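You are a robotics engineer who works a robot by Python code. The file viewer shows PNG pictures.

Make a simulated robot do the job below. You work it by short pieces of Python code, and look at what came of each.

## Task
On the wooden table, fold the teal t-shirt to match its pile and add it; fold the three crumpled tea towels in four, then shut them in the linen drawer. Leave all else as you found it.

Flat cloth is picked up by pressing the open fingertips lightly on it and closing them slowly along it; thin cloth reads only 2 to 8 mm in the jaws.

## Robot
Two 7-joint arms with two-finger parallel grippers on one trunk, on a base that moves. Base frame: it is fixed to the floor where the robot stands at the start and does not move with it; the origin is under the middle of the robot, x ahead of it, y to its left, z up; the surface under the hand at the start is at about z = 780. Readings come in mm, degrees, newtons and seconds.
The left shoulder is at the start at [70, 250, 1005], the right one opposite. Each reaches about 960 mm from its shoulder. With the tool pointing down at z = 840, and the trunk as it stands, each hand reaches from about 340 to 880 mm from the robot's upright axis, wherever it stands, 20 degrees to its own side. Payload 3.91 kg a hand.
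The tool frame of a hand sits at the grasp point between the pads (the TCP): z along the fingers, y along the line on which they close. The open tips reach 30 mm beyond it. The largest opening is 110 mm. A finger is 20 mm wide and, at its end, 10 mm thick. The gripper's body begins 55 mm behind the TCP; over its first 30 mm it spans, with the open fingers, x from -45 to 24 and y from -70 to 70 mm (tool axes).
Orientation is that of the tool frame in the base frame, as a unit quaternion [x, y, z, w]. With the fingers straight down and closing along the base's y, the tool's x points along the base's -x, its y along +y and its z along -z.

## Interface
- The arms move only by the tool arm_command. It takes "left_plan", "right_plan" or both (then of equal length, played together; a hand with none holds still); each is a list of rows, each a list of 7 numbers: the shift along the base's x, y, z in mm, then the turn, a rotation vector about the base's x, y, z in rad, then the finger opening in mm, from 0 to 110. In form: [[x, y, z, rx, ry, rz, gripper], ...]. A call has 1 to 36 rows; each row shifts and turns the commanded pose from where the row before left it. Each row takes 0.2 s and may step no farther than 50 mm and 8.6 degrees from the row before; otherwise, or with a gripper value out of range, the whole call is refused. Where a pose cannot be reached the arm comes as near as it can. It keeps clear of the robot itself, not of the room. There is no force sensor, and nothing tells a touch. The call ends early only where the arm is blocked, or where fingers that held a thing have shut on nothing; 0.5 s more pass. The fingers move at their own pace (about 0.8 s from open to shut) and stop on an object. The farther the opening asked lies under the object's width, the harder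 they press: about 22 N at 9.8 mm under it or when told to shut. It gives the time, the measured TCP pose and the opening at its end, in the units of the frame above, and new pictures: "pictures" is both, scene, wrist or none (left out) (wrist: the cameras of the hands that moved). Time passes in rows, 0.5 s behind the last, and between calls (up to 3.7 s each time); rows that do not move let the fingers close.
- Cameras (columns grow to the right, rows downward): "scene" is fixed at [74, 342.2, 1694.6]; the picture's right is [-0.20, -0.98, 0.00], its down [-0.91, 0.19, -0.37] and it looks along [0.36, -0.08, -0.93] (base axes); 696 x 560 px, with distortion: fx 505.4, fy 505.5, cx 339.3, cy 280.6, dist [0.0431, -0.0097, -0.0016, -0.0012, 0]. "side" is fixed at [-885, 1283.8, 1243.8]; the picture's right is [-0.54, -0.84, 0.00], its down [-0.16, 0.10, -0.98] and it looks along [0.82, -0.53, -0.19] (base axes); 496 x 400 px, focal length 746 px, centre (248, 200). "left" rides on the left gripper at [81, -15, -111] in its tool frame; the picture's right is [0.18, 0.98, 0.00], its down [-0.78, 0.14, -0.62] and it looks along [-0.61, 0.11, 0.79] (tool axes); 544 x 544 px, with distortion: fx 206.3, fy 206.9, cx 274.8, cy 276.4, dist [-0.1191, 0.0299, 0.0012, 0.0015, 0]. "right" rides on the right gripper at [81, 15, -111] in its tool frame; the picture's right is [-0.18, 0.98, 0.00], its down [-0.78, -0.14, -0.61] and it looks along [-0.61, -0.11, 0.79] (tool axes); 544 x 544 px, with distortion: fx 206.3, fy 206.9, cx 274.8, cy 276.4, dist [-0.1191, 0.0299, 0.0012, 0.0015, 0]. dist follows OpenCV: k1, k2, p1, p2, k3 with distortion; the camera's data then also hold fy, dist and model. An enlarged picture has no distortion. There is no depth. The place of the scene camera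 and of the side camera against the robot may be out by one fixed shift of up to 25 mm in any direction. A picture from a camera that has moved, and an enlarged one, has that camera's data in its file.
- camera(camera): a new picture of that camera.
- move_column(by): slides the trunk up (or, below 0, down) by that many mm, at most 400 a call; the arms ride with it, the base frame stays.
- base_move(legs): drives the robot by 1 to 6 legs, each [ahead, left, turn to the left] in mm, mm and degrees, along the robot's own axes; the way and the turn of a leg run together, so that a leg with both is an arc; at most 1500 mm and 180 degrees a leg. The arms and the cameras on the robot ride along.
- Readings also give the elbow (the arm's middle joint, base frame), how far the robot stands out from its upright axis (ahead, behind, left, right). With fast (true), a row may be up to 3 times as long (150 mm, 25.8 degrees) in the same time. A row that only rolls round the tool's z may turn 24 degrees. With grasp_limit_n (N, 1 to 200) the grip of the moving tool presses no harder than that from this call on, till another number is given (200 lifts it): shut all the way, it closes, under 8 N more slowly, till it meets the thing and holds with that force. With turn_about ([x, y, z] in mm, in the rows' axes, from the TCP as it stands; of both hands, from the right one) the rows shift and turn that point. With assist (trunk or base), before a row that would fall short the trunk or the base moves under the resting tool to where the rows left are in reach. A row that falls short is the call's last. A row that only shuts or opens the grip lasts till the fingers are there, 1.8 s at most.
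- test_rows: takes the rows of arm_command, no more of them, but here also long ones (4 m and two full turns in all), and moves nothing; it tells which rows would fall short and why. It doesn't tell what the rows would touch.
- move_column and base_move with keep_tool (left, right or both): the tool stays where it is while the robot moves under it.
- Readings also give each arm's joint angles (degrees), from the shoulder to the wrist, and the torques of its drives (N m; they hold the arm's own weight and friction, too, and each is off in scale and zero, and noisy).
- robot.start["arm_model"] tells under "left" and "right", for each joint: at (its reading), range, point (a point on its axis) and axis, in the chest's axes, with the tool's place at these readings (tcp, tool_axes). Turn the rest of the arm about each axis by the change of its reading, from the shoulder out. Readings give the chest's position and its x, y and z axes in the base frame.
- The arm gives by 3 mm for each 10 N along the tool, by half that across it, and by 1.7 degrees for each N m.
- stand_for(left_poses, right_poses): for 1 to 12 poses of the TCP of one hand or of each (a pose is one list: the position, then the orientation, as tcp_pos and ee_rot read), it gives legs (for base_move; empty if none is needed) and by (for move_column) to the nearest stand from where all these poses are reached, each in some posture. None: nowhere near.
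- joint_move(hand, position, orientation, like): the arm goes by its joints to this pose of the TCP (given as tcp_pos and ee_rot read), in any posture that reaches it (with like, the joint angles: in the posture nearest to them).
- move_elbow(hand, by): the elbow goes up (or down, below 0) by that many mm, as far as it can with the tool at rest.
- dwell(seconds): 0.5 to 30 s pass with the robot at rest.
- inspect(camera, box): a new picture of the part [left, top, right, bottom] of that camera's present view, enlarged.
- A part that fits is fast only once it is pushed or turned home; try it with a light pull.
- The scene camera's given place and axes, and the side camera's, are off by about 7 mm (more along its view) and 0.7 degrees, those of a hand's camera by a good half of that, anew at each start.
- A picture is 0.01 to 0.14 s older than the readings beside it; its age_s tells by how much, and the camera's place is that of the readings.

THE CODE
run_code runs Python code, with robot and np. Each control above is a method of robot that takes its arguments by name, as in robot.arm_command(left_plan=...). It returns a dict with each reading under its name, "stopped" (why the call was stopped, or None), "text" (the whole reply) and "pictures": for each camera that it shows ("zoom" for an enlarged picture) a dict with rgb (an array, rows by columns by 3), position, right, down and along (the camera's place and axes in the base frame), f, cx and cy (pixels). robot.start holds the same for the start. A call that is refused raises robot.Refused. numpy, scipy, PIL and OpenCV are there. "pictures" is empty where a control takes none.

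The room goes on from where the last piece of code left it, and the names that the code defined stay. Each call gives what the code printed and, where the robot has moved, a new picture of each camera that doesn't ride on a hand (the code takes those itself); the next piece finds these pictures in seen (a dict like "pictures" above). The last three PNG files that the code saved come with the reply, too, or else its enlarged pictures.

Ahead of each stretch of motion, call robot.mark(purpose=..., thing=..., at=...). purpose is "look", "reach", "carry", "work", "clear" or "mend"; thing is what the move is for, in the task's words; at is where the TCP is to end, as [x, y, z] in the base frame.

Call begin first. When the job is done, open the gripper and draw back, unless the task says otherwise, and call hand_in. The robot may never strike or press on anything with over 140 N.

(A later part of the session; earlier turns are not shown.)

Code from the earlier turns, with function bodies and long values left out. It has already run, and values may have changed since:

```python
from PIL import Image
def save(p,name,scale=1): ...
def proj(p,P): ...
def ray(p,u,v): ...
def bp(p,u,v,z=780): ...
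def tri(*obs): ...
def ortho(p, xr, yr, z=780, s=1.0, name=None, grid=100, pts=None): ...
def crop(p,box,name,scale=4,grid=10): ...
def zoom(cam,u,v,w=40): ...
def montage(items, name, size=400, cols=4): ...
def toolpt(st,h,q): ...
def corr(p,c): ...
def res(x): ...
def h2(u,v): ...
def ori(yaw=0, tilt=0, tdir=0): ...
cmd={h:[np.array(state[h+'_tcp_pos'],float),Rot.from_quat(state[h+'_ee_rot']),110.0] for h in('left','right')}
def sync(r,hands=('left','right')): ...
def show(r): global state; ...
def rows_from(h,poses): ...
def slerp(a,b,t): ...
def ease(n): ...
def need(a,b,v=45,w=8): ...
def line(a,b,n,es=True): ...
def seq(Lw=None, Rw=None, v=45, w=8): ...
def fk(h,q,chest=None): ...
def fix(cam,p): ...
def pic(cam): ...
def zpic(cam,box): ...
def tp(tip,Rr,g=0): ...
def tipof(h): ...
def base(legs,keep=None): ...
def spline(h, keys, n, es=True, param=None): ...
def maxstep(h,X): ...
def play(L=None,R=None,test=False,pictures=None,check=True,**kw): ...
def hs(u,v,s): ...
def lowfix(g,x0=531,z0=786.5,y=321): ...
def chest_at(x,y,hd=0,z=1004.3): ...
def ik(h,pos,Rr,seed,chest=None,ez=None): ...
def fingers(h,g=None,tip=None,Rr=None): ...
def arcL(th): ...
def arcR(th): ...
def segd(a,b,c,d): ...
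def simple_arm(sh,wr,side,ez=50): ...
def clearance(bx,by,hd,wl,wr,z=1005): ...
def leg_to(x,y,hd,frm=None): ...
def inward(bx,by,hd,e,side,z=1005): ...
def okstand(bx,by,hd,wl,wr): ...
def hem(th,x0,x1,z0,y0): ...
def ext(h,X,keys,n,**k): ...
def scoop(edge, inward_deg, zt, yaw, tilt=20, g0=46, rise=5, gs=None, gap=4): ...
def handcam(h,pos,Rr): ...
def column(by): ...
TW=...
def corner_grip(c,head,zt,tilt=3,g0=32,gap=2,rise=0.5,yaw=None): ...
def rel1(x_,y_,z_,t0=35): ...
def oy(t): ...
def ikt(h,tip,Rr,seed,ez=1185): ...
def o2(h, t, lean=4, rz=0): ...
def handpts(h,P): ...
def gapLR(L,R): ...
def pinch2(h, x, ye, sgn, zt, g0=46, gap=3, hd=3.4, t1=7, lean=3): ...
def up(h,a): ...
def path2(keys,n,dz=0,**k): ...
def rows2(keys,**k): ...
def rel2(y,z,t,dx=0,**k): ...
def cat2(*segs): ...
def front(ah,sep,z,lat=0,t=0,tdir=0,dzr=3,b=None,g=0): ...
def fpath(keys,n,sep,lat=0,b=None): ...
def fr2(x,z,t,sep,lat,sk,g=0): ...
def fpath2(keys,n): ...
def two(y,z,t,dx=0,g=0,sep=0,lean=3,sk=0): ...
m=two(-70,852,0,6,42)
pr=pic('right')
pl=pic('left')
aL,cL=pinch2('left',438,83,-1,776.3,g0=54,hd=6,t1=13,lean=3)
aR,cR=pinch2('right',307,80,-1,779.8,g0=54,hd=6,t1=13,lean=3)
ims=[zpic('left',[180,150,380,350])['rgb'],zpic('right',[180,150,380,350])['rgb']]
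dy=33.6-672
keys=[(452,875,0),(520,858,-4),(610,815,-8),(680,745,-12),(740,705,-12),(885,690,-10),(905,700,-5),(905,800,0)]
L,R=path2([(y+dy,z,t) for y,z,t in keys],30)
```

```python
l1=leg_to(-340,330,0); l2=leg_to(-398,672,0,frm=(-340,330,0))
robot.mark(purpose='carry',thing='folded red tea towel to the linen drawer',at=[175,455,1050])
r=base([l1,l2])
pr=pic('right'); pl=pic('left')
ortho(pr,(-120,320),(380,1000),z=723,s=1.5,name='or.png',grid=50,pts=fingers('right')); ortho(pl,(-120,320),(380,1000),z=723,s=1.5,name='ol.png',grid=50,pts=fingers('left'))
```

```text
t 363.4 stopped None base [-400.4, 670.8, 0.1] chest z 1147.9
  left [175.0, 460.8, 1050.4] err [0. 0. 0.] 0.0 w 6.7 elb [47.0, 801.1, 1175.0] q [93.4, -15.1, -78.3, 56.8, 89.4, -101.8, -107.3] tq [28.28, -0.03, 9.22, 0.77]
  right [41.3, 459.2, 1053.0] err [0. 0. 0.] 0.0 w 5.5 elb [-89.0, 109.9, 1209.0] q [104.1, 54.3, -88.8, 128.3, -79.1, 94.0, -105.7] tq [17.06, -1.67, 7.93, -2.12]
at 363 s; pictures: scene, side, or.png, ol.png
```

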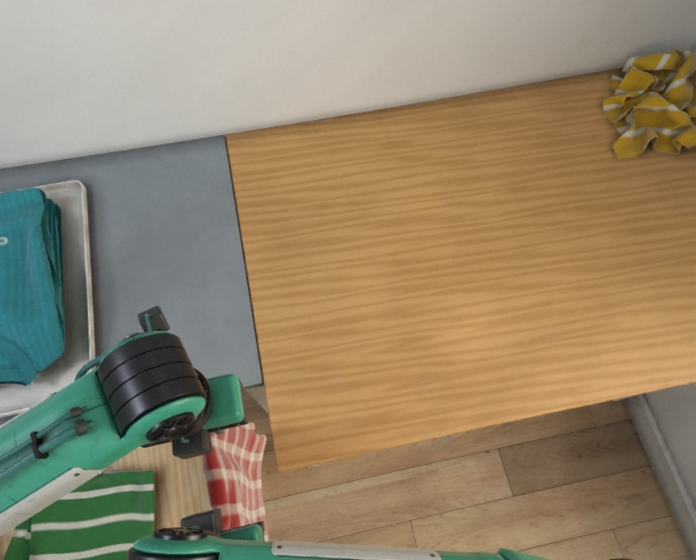

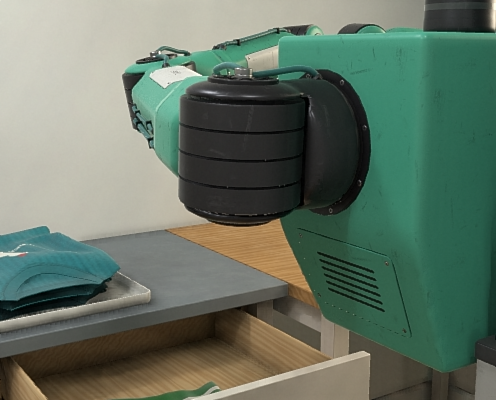

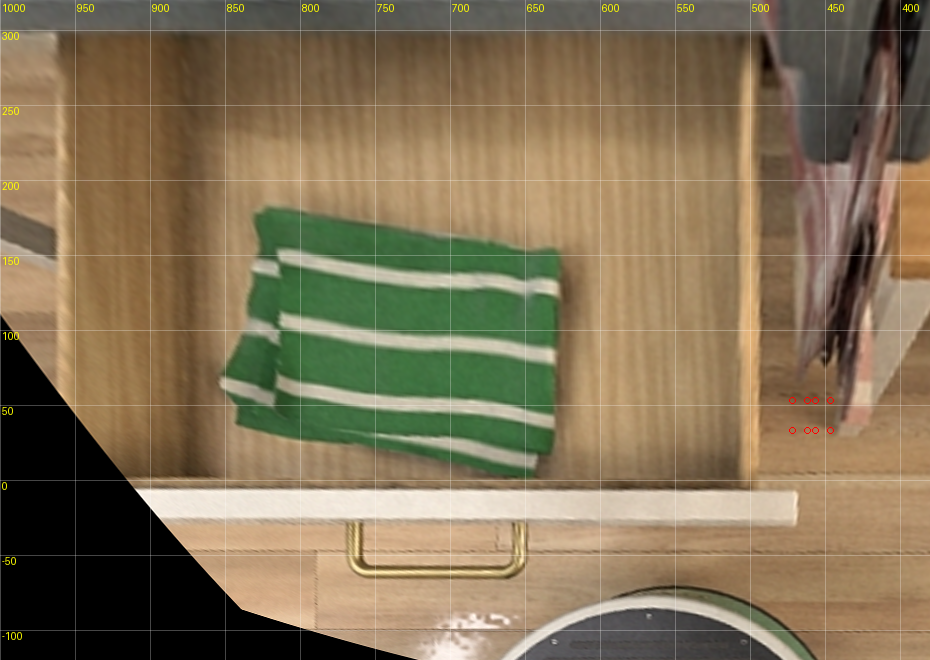

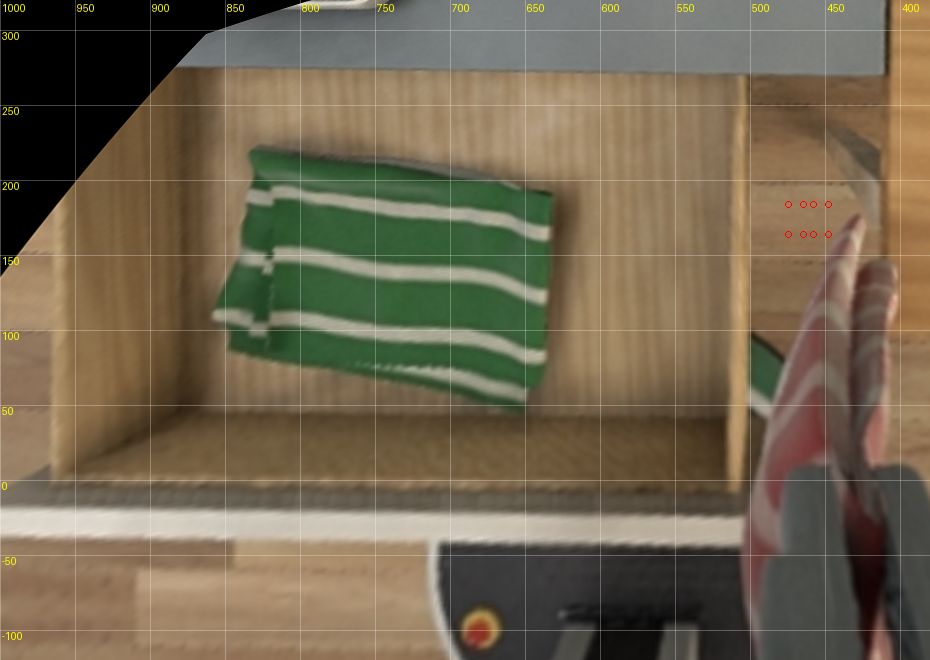

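```python
XL,XR=175,44
L,R=cat2(([(471,975,0),(472,874,0)],7),([(535,858,-4),(615,812,-8),(662,740,-12),(700,694,-13),(780,687,-12,0),(876,686,-11,0)],20))
print(maxstep('left',L))
robot.mark(purpose='carry',thing='folded red tea towel into the linen drawer',at=list(L[-1][0]))
r=play(L,R)
pl=pic('left'); ortho(pl,(-60,280),(560,980),z=660,s=2,name='ol.png',grid=50)
save(zpic('left',[230,100,470,340]),'zl.png',1.5)
```

```text
(np.float64(27.3), np.float64(1.5))
t 369.9 stopped None base [-400.4, 670.6, 0.1] chest z 1148.3
  left [176.5, 881.9, 716.1] err [-0.   0.2  0.7] 0.2 w 6.7 elb [-59.0, 1178.0, 1008.9] q [63.0, 42.3, -87.4, 90.4, 79.4, -68.4, -132.6] tq [24.23, 3.31, 11.05, 2.72]
  right [42.1, 882.4, 718.2] err [-0.4  0.7 -0.2] 0.1 w 5.5 elb [18.0, 562.2, 1012.9] q [69.7, -17.5, -106.4, 68.8, -107.9, 85.1, -87.7] tq [21.44, -5.44, 8.33, 1.69]
at 370 s; pictures: scene, side, ol.png, zl.png
```

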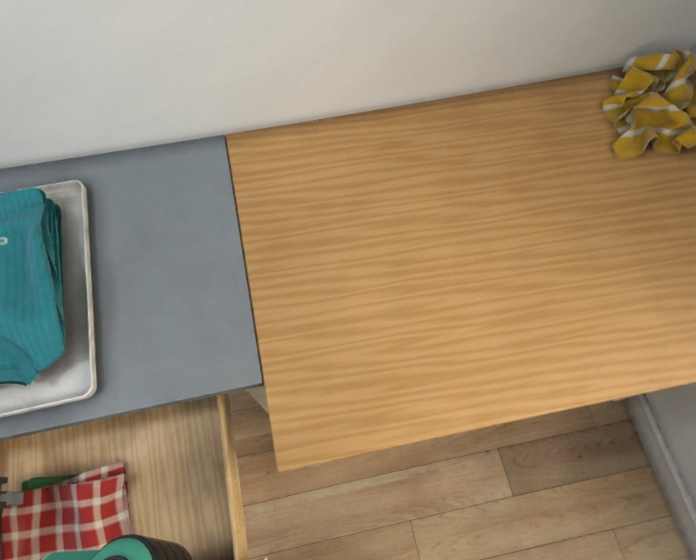

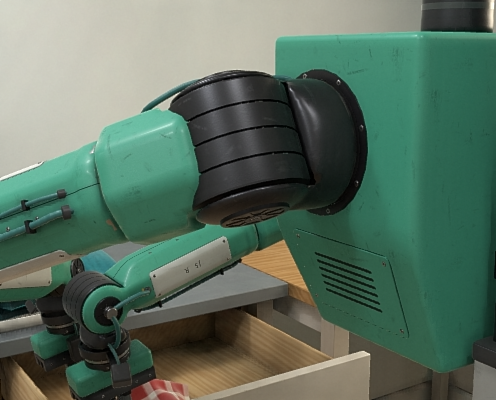

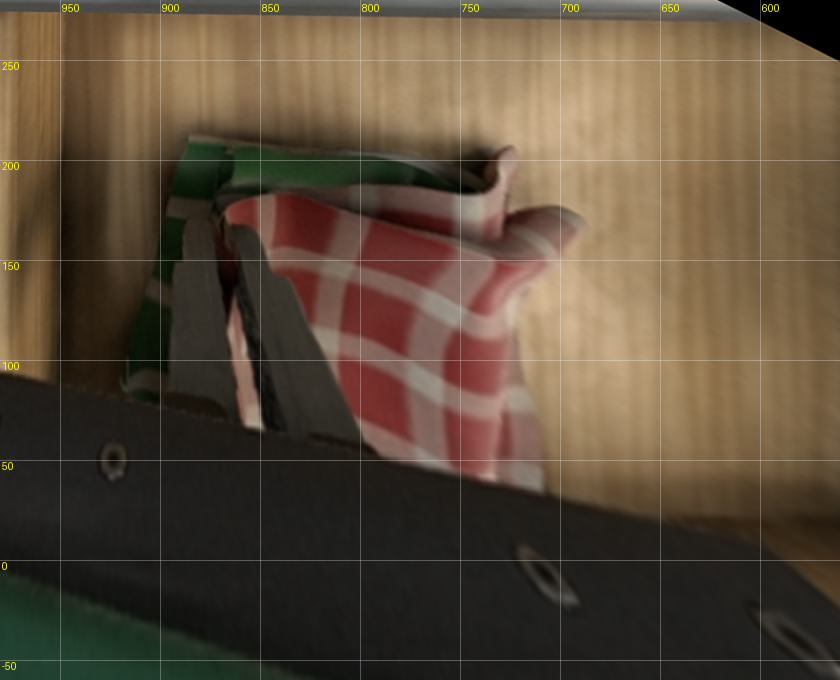

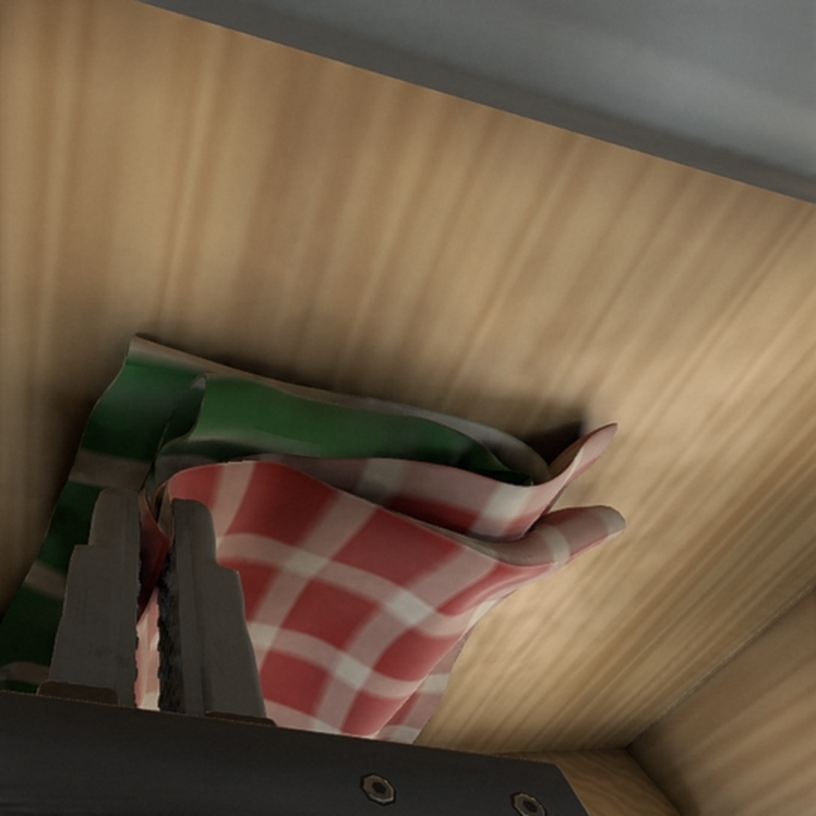

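```python
save(zpic('scene',[0,440,160,560]),'zc.png',1.3); save(zpic('side',[90,340,230,400]),'z.png',1.6); save(pic('right'),'r.png',1.4)
```

```text
at 370 s; pictures: zc.png, z.png, r.png
```

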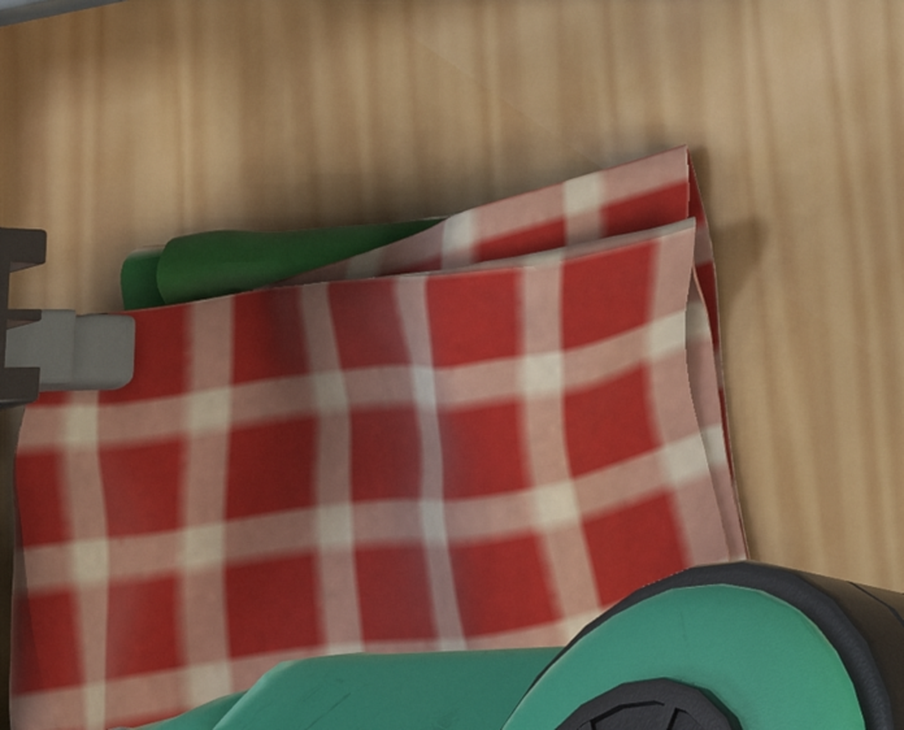

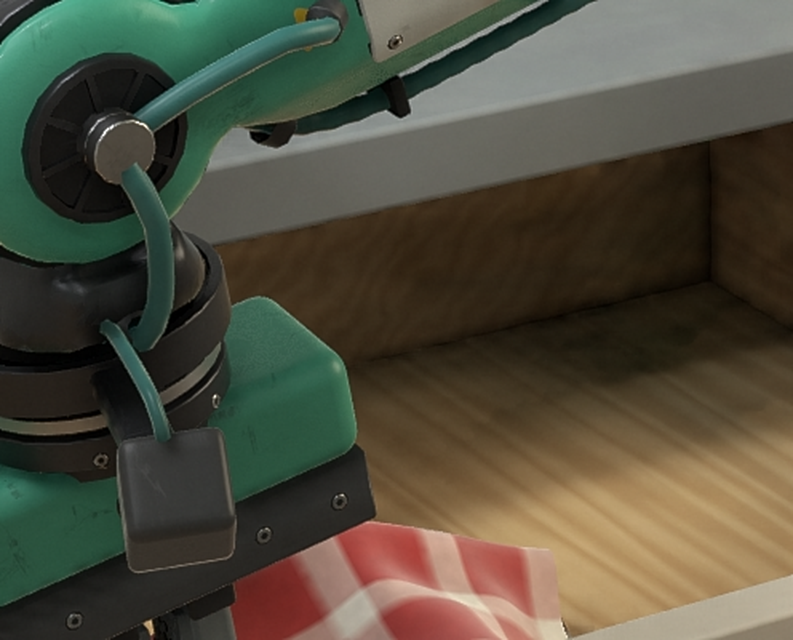

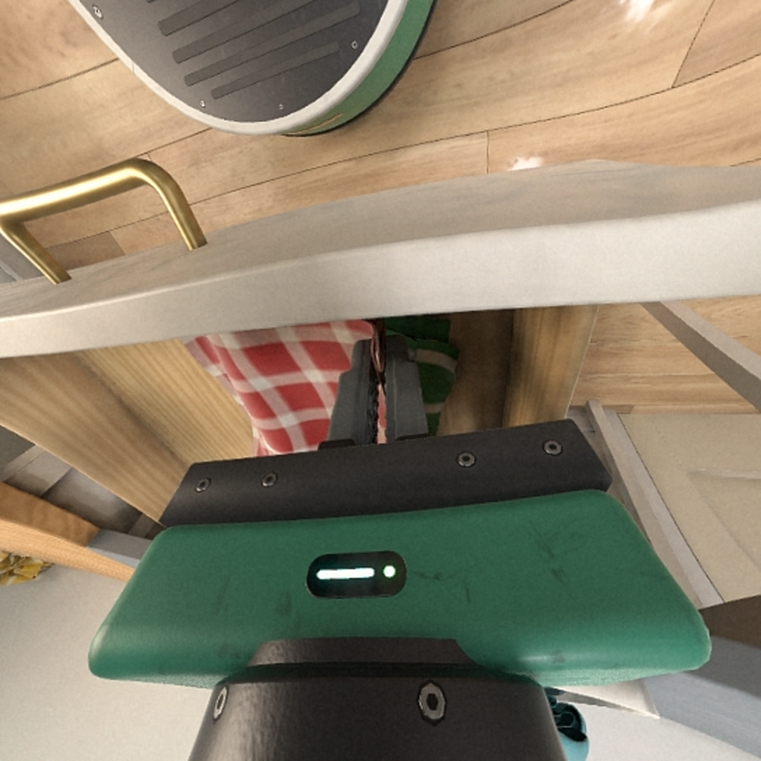

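```python
L,R=path2([(835,765,-8),(745,838,-3),(665,878,0),(620,915,0)],12); print(maxstep('left',L))
robot.mark(purpose='mend',thing='green tea towel: free its rolled-up end from under the red one',at=list(L[-1][0]))
r=play(L,R)
pl=pic('left'); pr=pic('right')
ortho(pl,(-60,280),(520,980),z=648,s=2,name='ol.png',grid=50); ortho(pr,(-60,280),(520,980),z=648,s=2,name='or.png',grid=50)
save(zpic('side',[60,300,300,400]),'z.png',1.6)
```

```text
(np.float64(33.4), np.float64(1.4))
t 373.5 stopped None base [-400.4, 670.6, 0.1] chest z 1148.4
  left [177.2, 619.7, 945.6] err [ 0.6 -0.3  0.6] 0.1 w 6.7 elb [62.0, 970.0, 1110.0] q [84.0, 9.4, -83.6, 84.3, 86.2, -95.5, -105.7] tq [27.95, -0.18, 11.48, 0.84]
  right [41.7, 619.5, 948.1] err [-0.7 -0.5  0.1] 0.2 w 5.5 elb [28.0, 249.1, 1134.0] q [87.6, 28.6, -89.0, 121.8, -95.1, 91.2, -86.9] tq [20.98, -0.14, 9.74, -0.01]
at 374 s; pictures: scene, side, ol.png, or.png, z.png
```

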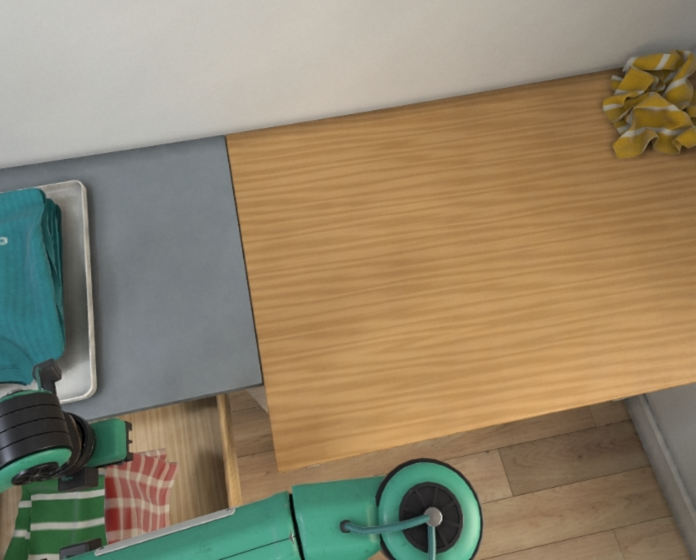

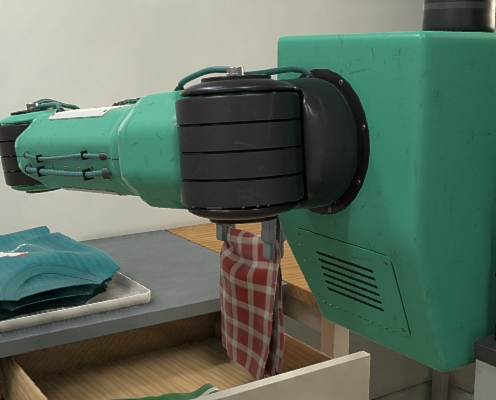

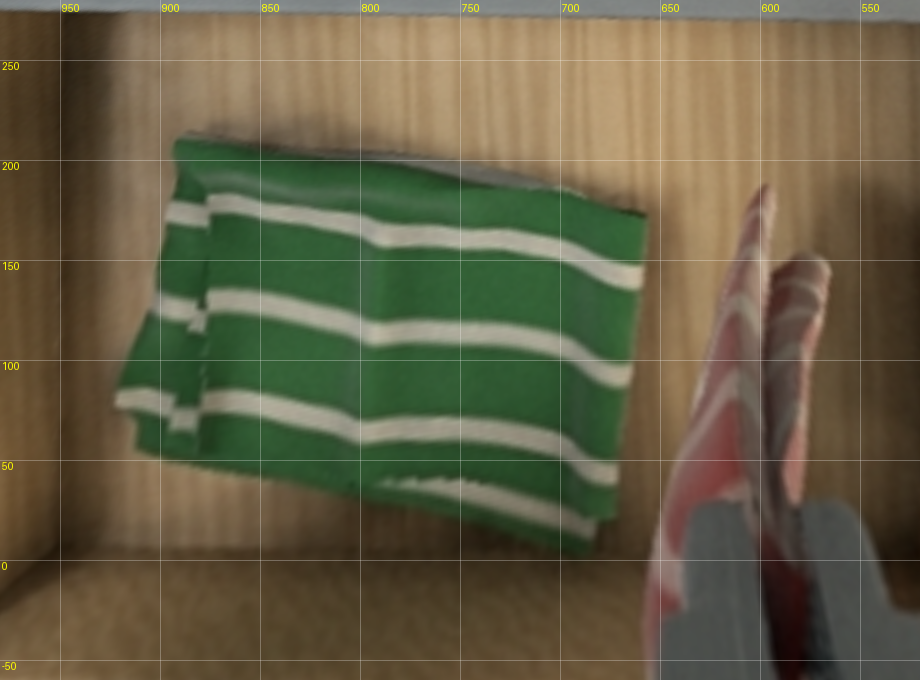

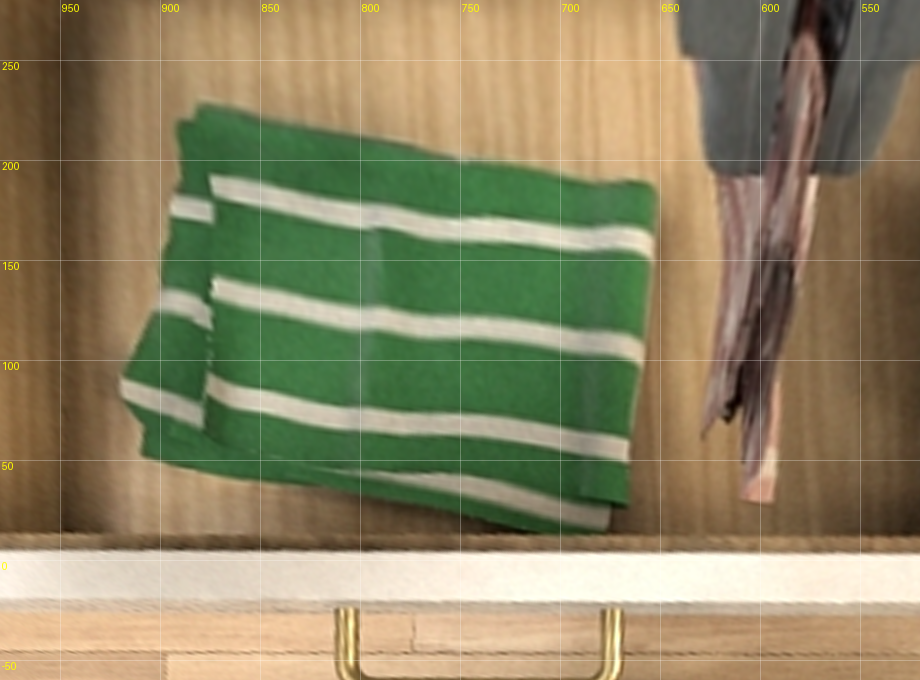

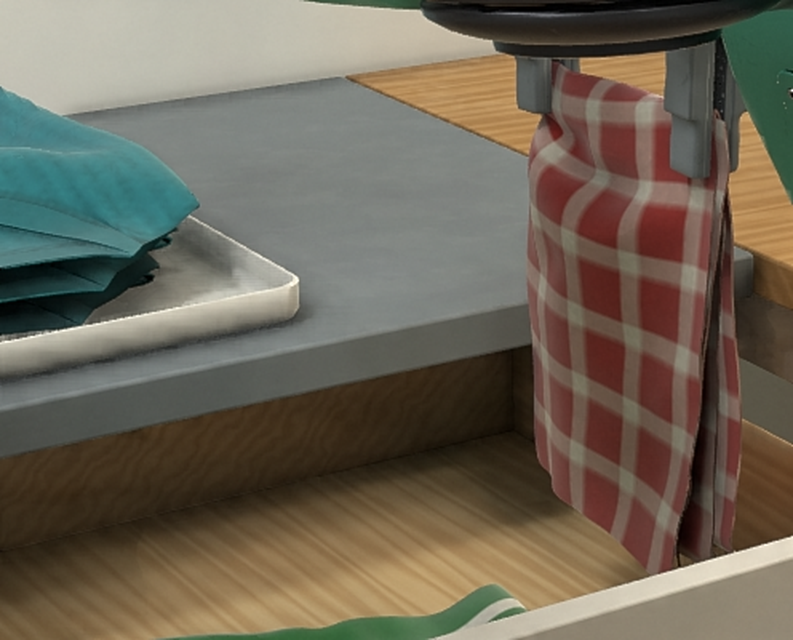

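```python
zs=zpic('side',[60,300,300,400])
def on_x(p,u,v,x):
    d=ray(p,u,v); return p['position']+d*(x-p['position'][0])/d[0]
print(on_x(zs,655/1.6,572/1.6,30),on_x(zs,540/1.6,468/1.6,195),on_x(zs,690/1.6,178/1.6,38))
for z in(705,715,725):
    print(z,[ (np.array(pp['position'])+(np.array(q)-pp['position'])*(z-pp['position'][2])/(648-pp['position'][2])).round() for pp,q in((pr,[28,602,648]),(pr,[62,628,648]),(pl,[188,597,648]),(pl,[152,575,648]))])
# height of the green towel's top: same stripe end seen from both hands
def rr(pp,x,y): u,v=proj(pp,np.array([x,y,648.])); return (pp,u,v)
for a_,b_ in(((142,660),(158,654)),((92,665),(104,659)),((42,671),(53,666)),((177,877),(186,875)),((128,877),(135,873)),((160,790),(171,792)),((112,795),(121,796))):
    print(tri(rr(pl,*a_),rr(pr,*b_)))
```

```text
[ 30.    652.507 722.605] [195.    616.766 710.536] [ 38.    628.047 912.89 ]
705 [array([ 18., 606., 705.]), array([ 47., 629., 705.]), array([199., 603., 705.]), array([168., 584., 705.])]
715 [array([ 16., 607., 715.]), array([ 44., 629., 715.]), array([201., 604., 715.]), array([171., 585., 715.])]
725 [array([ 14., 608., 725.]), array([ 42., 629., 725.]), array([203., 604., 725.]), array([174., 587., 725.])]
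(array([148.108, 655.938, 667.962]), [2.9, 2.9])
(array([ 98.532, 661.016, 663.143]), [2.9, 2.9])
(array([ 49.718, 667.384, 661.84 ]), [2.5, 2.5])
(array([179.61 , 869.093, 659.608]), [0.9, 0.9])
(array([131.34 , 869.632, 657.066]), [1.7, 1.7])
(array([163.481, 785.694, 661.793]), [0.8, 0.8])
(array([116.245, 790.982, 659.43 ]), [0.4, 0.4])
at 374 s; pictures: 610_zoom.png
```

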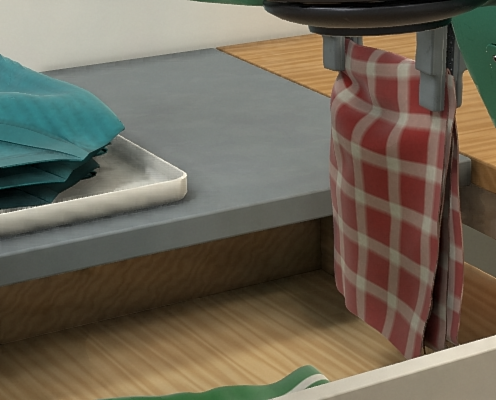

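```python
y0,z0=694,861
L,R=cat2(([(672,895,0),(y0,z0+3,0),(y0+20,z0-5,0),(y0+56,z0-35,-2),(y0+120,z0-98,-6),(y0+171,z0-155,-10),(y0+190,z0-180,-12)],18))
print(maxstep('left',L))
robot.mark(purpose='carry',thing='folded red tea towel onto the green one in the drawer',at=list(L[-1][0]))
r=play(L,R)
pl=pic('left'); ortho(pl,(-60,280),(560,980),z=670,s=2,name='ol.png',grid=50)
save(zpic('left',[230,100,470,340]),'zl.png',1.4); save(zpic('scene',[0,440,180,560]),'zc.png',1.2)
```

```text
(np.float64(22.3), np.float64(1.3))
t 378.5 stopped None base [-400.4, 670.6, 0.1] chest z 1148.8
  left [176.9, 890.5, 711.0] err [0.4 0.3 0.7] 0.2 w 6.7 elb [-64.0, 1182.0, 1006.0] q [61.9, 43.1, -86.5, 89.8, 79.7, -67.7, -134.4] tq [23.42, 4.03, 10.78, 2.57]
  right [42.0, 891.0, 713.1] err [-0.5  0.8 -0.2] 0.2 w 5.5 elb [11.0, 575.0, 1010.9] q [69.0, -19.4, -106.8, 65.6, -107.8, 85.4, -89.1] tq [20.96, -5.82, 8.99, 1.67]
at 378 s; pictures: scene, side, ol.png, zl.png, zc.png
```

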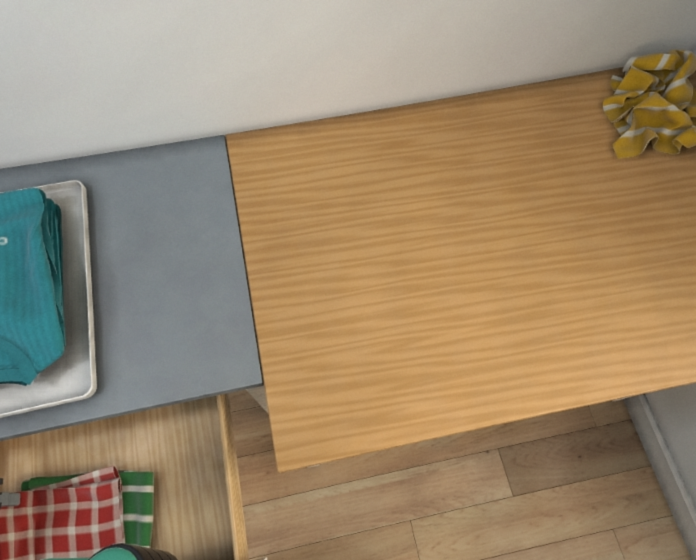

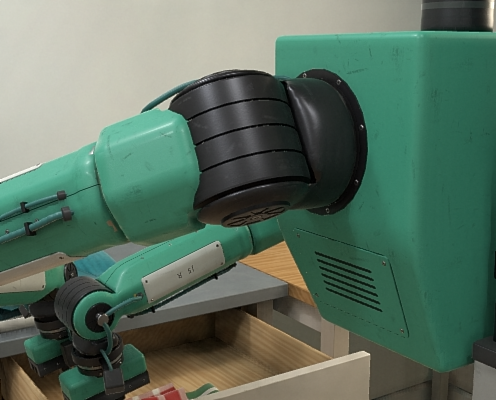

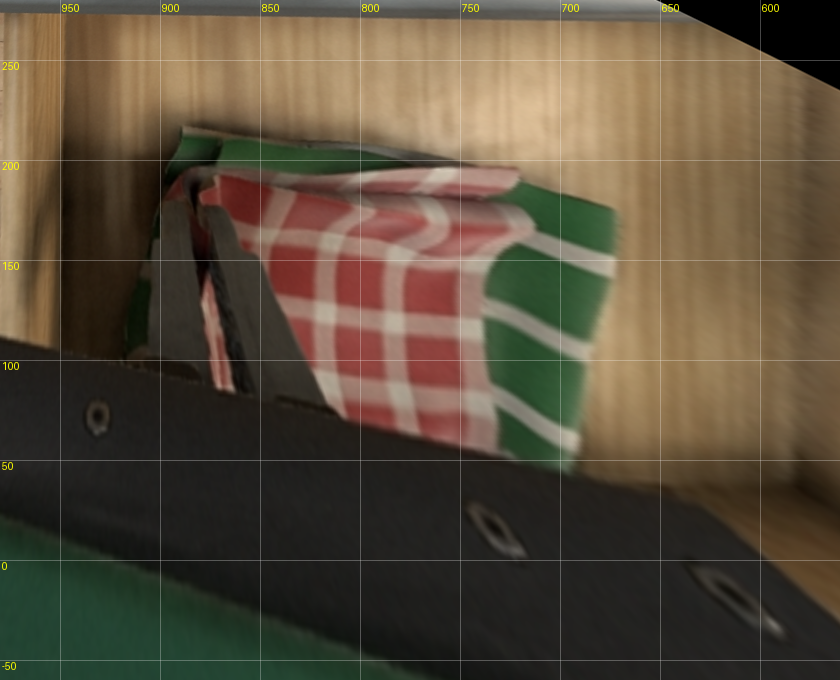

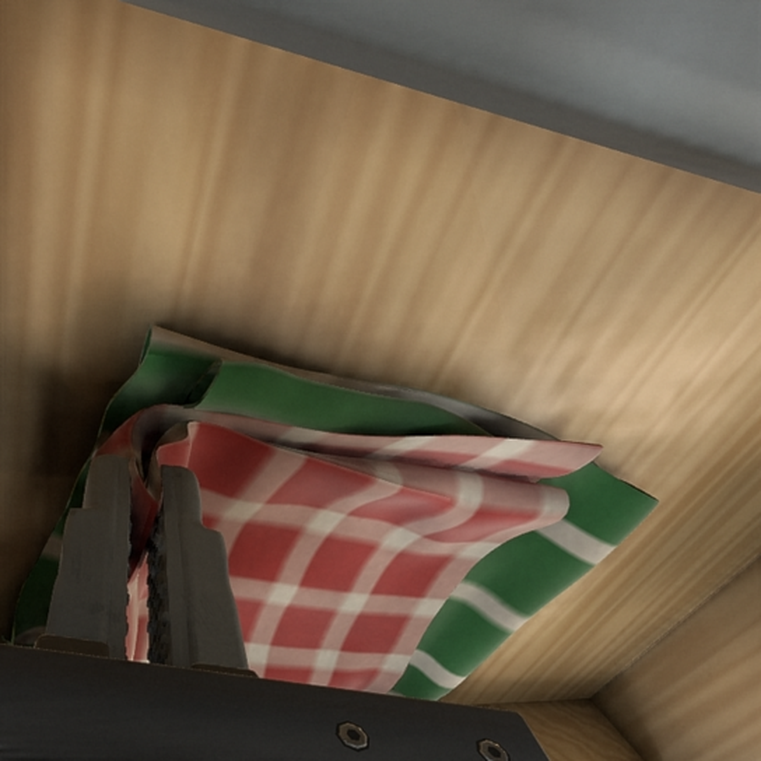

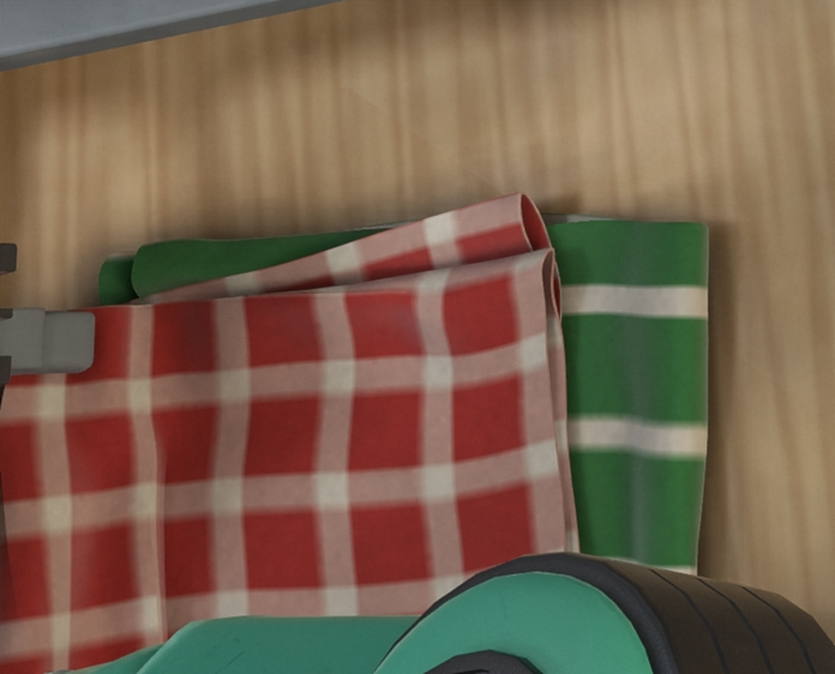

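```python
L,R=rows2([(890,679,-13,0,0),(891,680,-13,0,20),(897,682,-10,0,32),(908,687,-6,0,32),(914,700,-3,0,32)])
sv=dict(cmd); cmd['left']=list(L[-1]); cmd['right']=list(R[-1])
a=two(905,770,0,0,32,sep=6); b=two(800,900,0,0,32,sep=24,lean=2)
L+=spline('left',[a[0],b[0]],8); R+=spline('right',[a[1],b[1]],8); cmd.update(sv); print(maxstep('left',L))
robot.mark(purpose='clear',thing='red tea towel in the drawer',at=list(L[-1][0]))
r=play(L,R)
pl=pic('left'); pr=pic('right')
ortho(pl,(-60,280),(560,980),z=675,s=2,name='ol.png',grid=50); ortho(pr,(-60,280),(560,980),z=675,s=2,name='or.png',grid=50)
save(zpic('side',[40,320,280,400]),'z.png',1.6)
```

```text
(np.float64(37.4), np.float64(4.0))
t 381.5 stopped None base [-400.4, 670.6, 0.1] chest z 1147.8
  left [188.4, 800.1, 930.3] err [0.4 0.1 0.3] 0.4 w 32.4 elb [10.0, 1122.9, 1104.0] q [82.3, 32.7, -83.3, 97.2, 85.8, -93.9, -116.1] tq [26.68, 1.19, 11.72, 0.76]
  right [30.8, 799.9, 933.5] err [-0.2 -0.1  0.5] 0.5 w 32.4 elb [66.8, 431.1, 1113.0] q [84.9, 1.8, -88.7, 102.3, -97.4, 92.4, -79.8] tq [22.18, -1.72, 10.4, 0.46]
at 382 s; pictures: scene, side, ol.png, or.png, z.png
```

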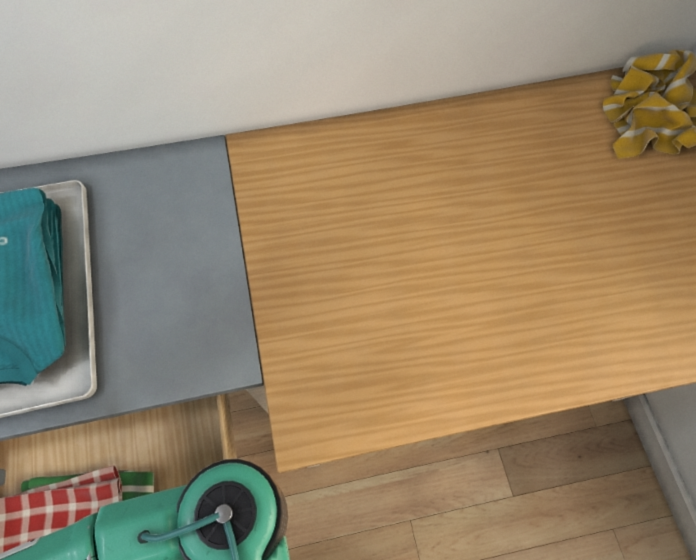

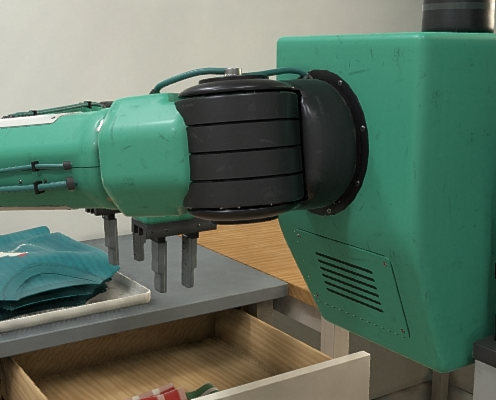

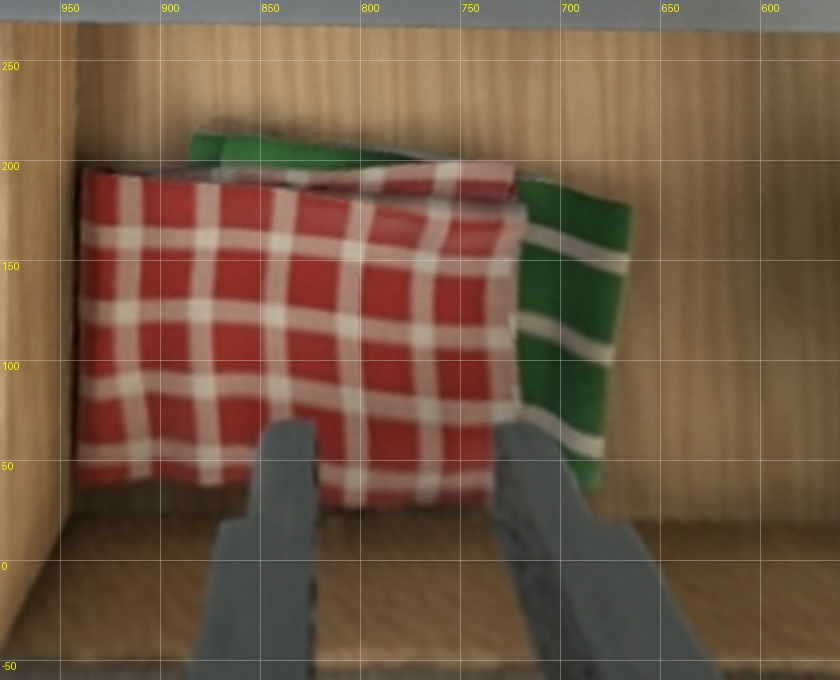

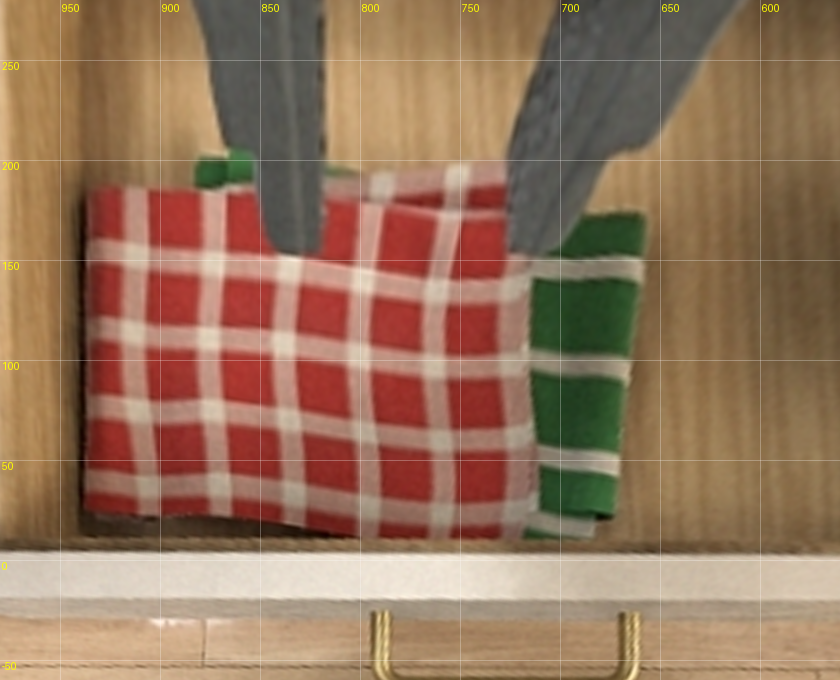

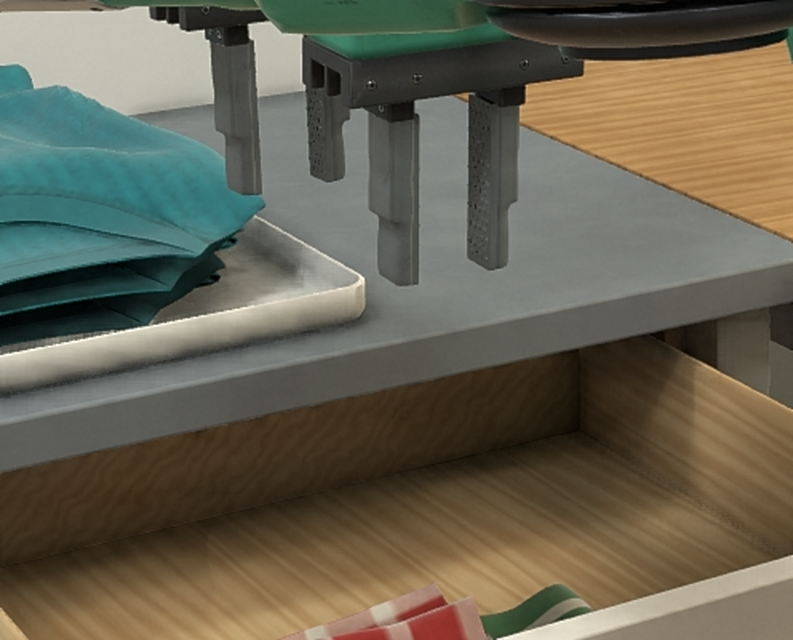

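```python
zc=zpic('scene',[590,40,696,165]); save(zc,'zc.png',1.5)
ortho(zc,(540,840),(-660,-370),z=790,s=3,name='a.png',grid=50)
save(TW['ry'],'b.png',1.6)
```

```text
at 382 s; pictures: zc.png, a.png, b.png
```

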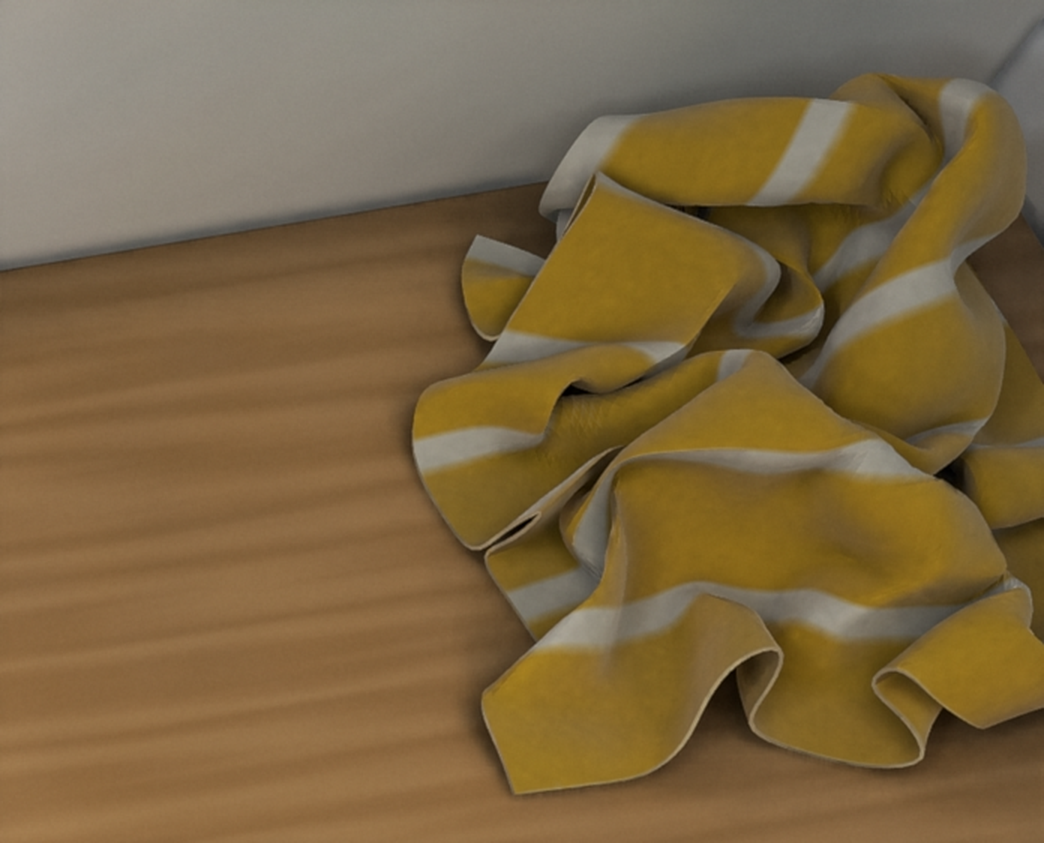

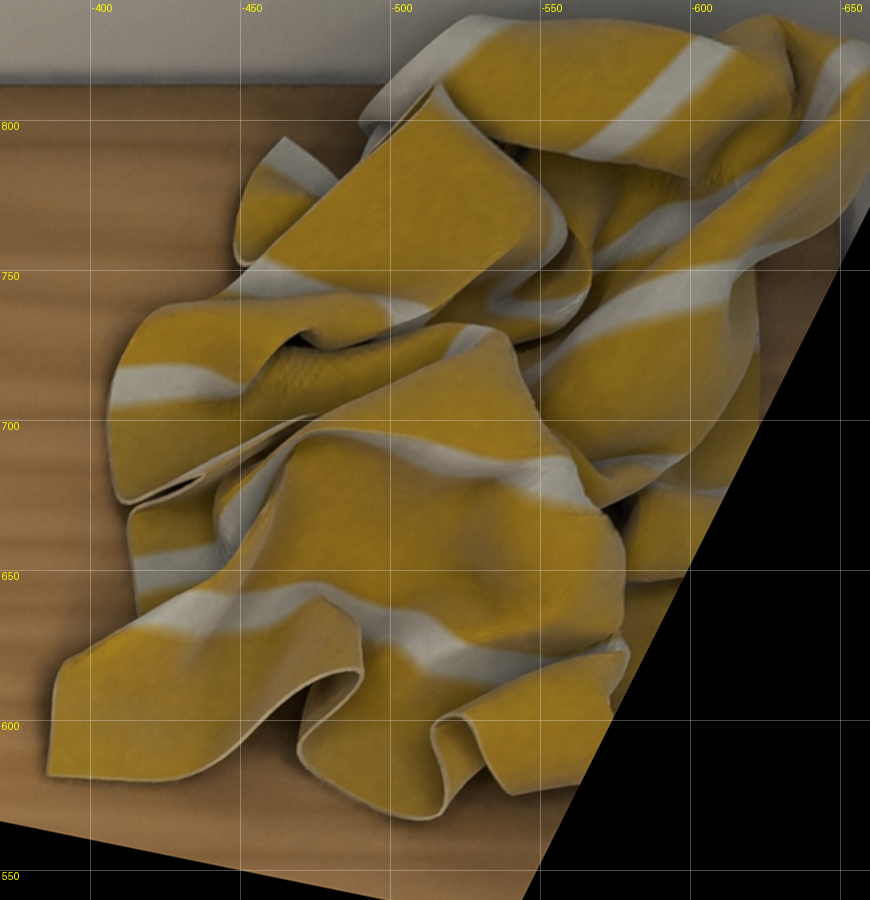

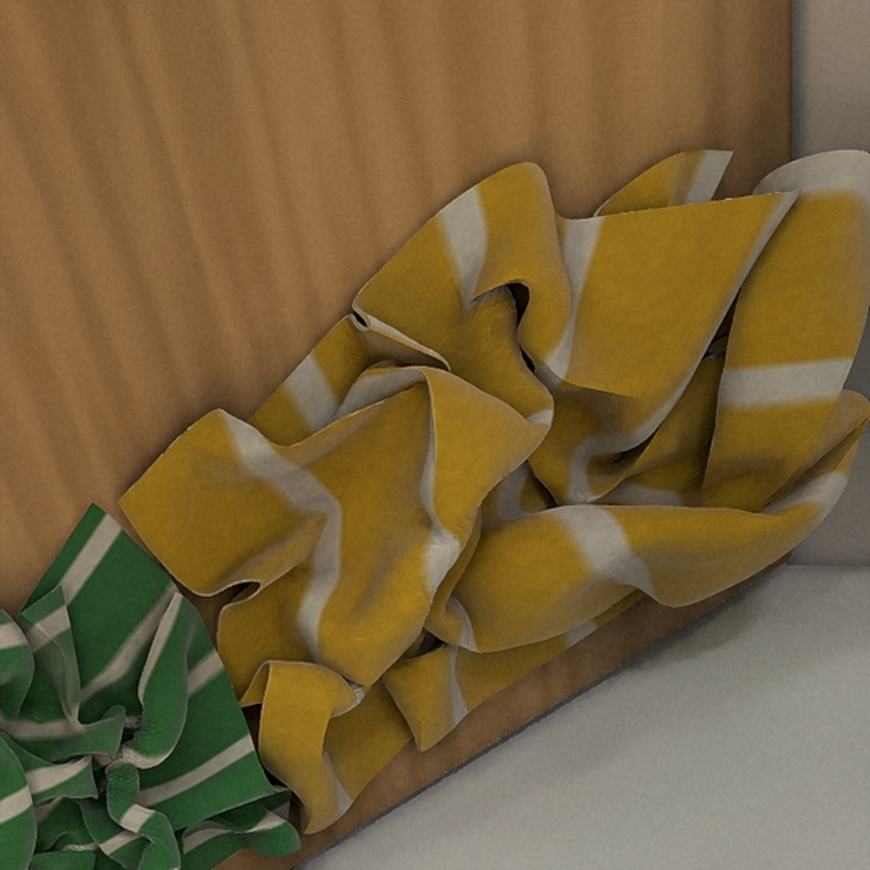

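```python
ry=TW['ry']
for nm,a_,b_ in(('corner',(475,237),(733,151)),('stripe6 inner end',(465,260),(705,151)),('flap tip',(598,175),(797,192)),('curl',(490,340),(597,215)),('stripe4 end',(497,345),(585,219)),('stripe3 end',(417,455),(452,205)),('loop',(478,548),(353,305)),('back roll',(541,210),(755,190))):
    print(nm,tri((zc,a_[0]/1.5,a_[1]/1.5),(ry,b_[0]/1.6,b_[1]/1.6)))
print(bp(zc,514/1.5,794/1.5,782),bp(zc,483/1.5,695/1.5,790))
zs=zpic('side',[400,150,496,230]); save(zs,'z.png')
```

```text
corner (array([ 797.96 , -469.742,  782.229]), [1.4, 1.4])
stripe6 inner end (array([ 789.211, -462.235,  782.548]), [1.3, 1.3])
flap tip (array([ 779.659, -481.426,  825.52 ]), [1.4, 1.4])
curl (array([ 751.647, -452.45 ,  787.579]), [1.2, 1.2])
stripe4 end (array([ 744.218, -448.599,  793.449]), [1.7, 1.7])
stripe3 end (array([ 711.353, -411.05 ,  785.552]), [2.7, 2.7])
loop (array([ 671.765, -414.211,  787.741]), [1.8, 1.8])
back roll (array([ 791.562, -482.148,  797.891]), [1.7, 1.7])
[ 585.881 -391.892  782.   ] [ 618.303 -391.126  790.   ]
at 382 s; pictures: z.png
```

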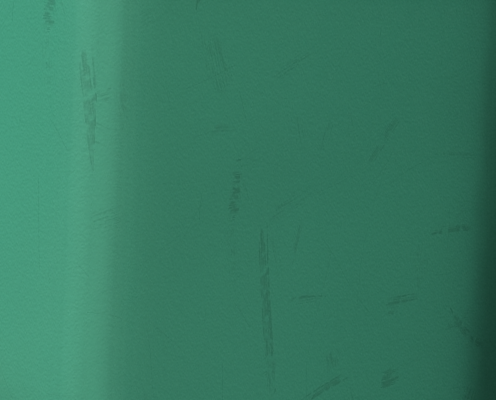

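```python
print(okstand(30,20,-45,[640,-150,1100],[596,-400,1000]),okstand(30,20,-45,[660,-400,1000],[230,-200,1030]))
l1=leg_to(-335,330,-5); l2=leg_to(25,22,-45,frm=(-335,330,-5))
robot.mark(purpose='reach',thing='yellow striped tea towel',at=[421,-192,933])
r=base([l1,l2])
pl=pic('left'); pr=pic('right')
ortho(pl,(500,840),(-660,-320),z=783,s=2.4,name='ol.png',grid=50)
Image.fromarray(np.hstack([pl['rgb'],pr['rgb']])).save('lr.png')
```

```text
(254, -56, 9, array([ 227., -441., 1055.])) (322, -18, -15, array([ 105., -552., 1055.]))
t 386.9 stopped None base [21.6, 28.8, -44.2] chest z 1148.0
  left [531.4, -290.6, 929.8] err [0. 0. 0.] 0.0 w 32.4 elb [628.9, 64.8, 1104.0] q [82.3, 32.7, -83.4, 97.2, 85.6, -94.0, -116.0] tq [26.55, 0.21, 11.69, 1.38]
  right [419.5, -180.0, 932.8] err [0. 0. 0.] 0.0 w 32.4 elb [186.9, -466.9, 1112.9] q [84.9, 1.5, -88.7, 101.8, -97.0, 92.7, -79.9] tq [22.02, -0.32, 10.6, 0.73]
at 387 s; pictures: scene, side, ol.png, lr.png
```

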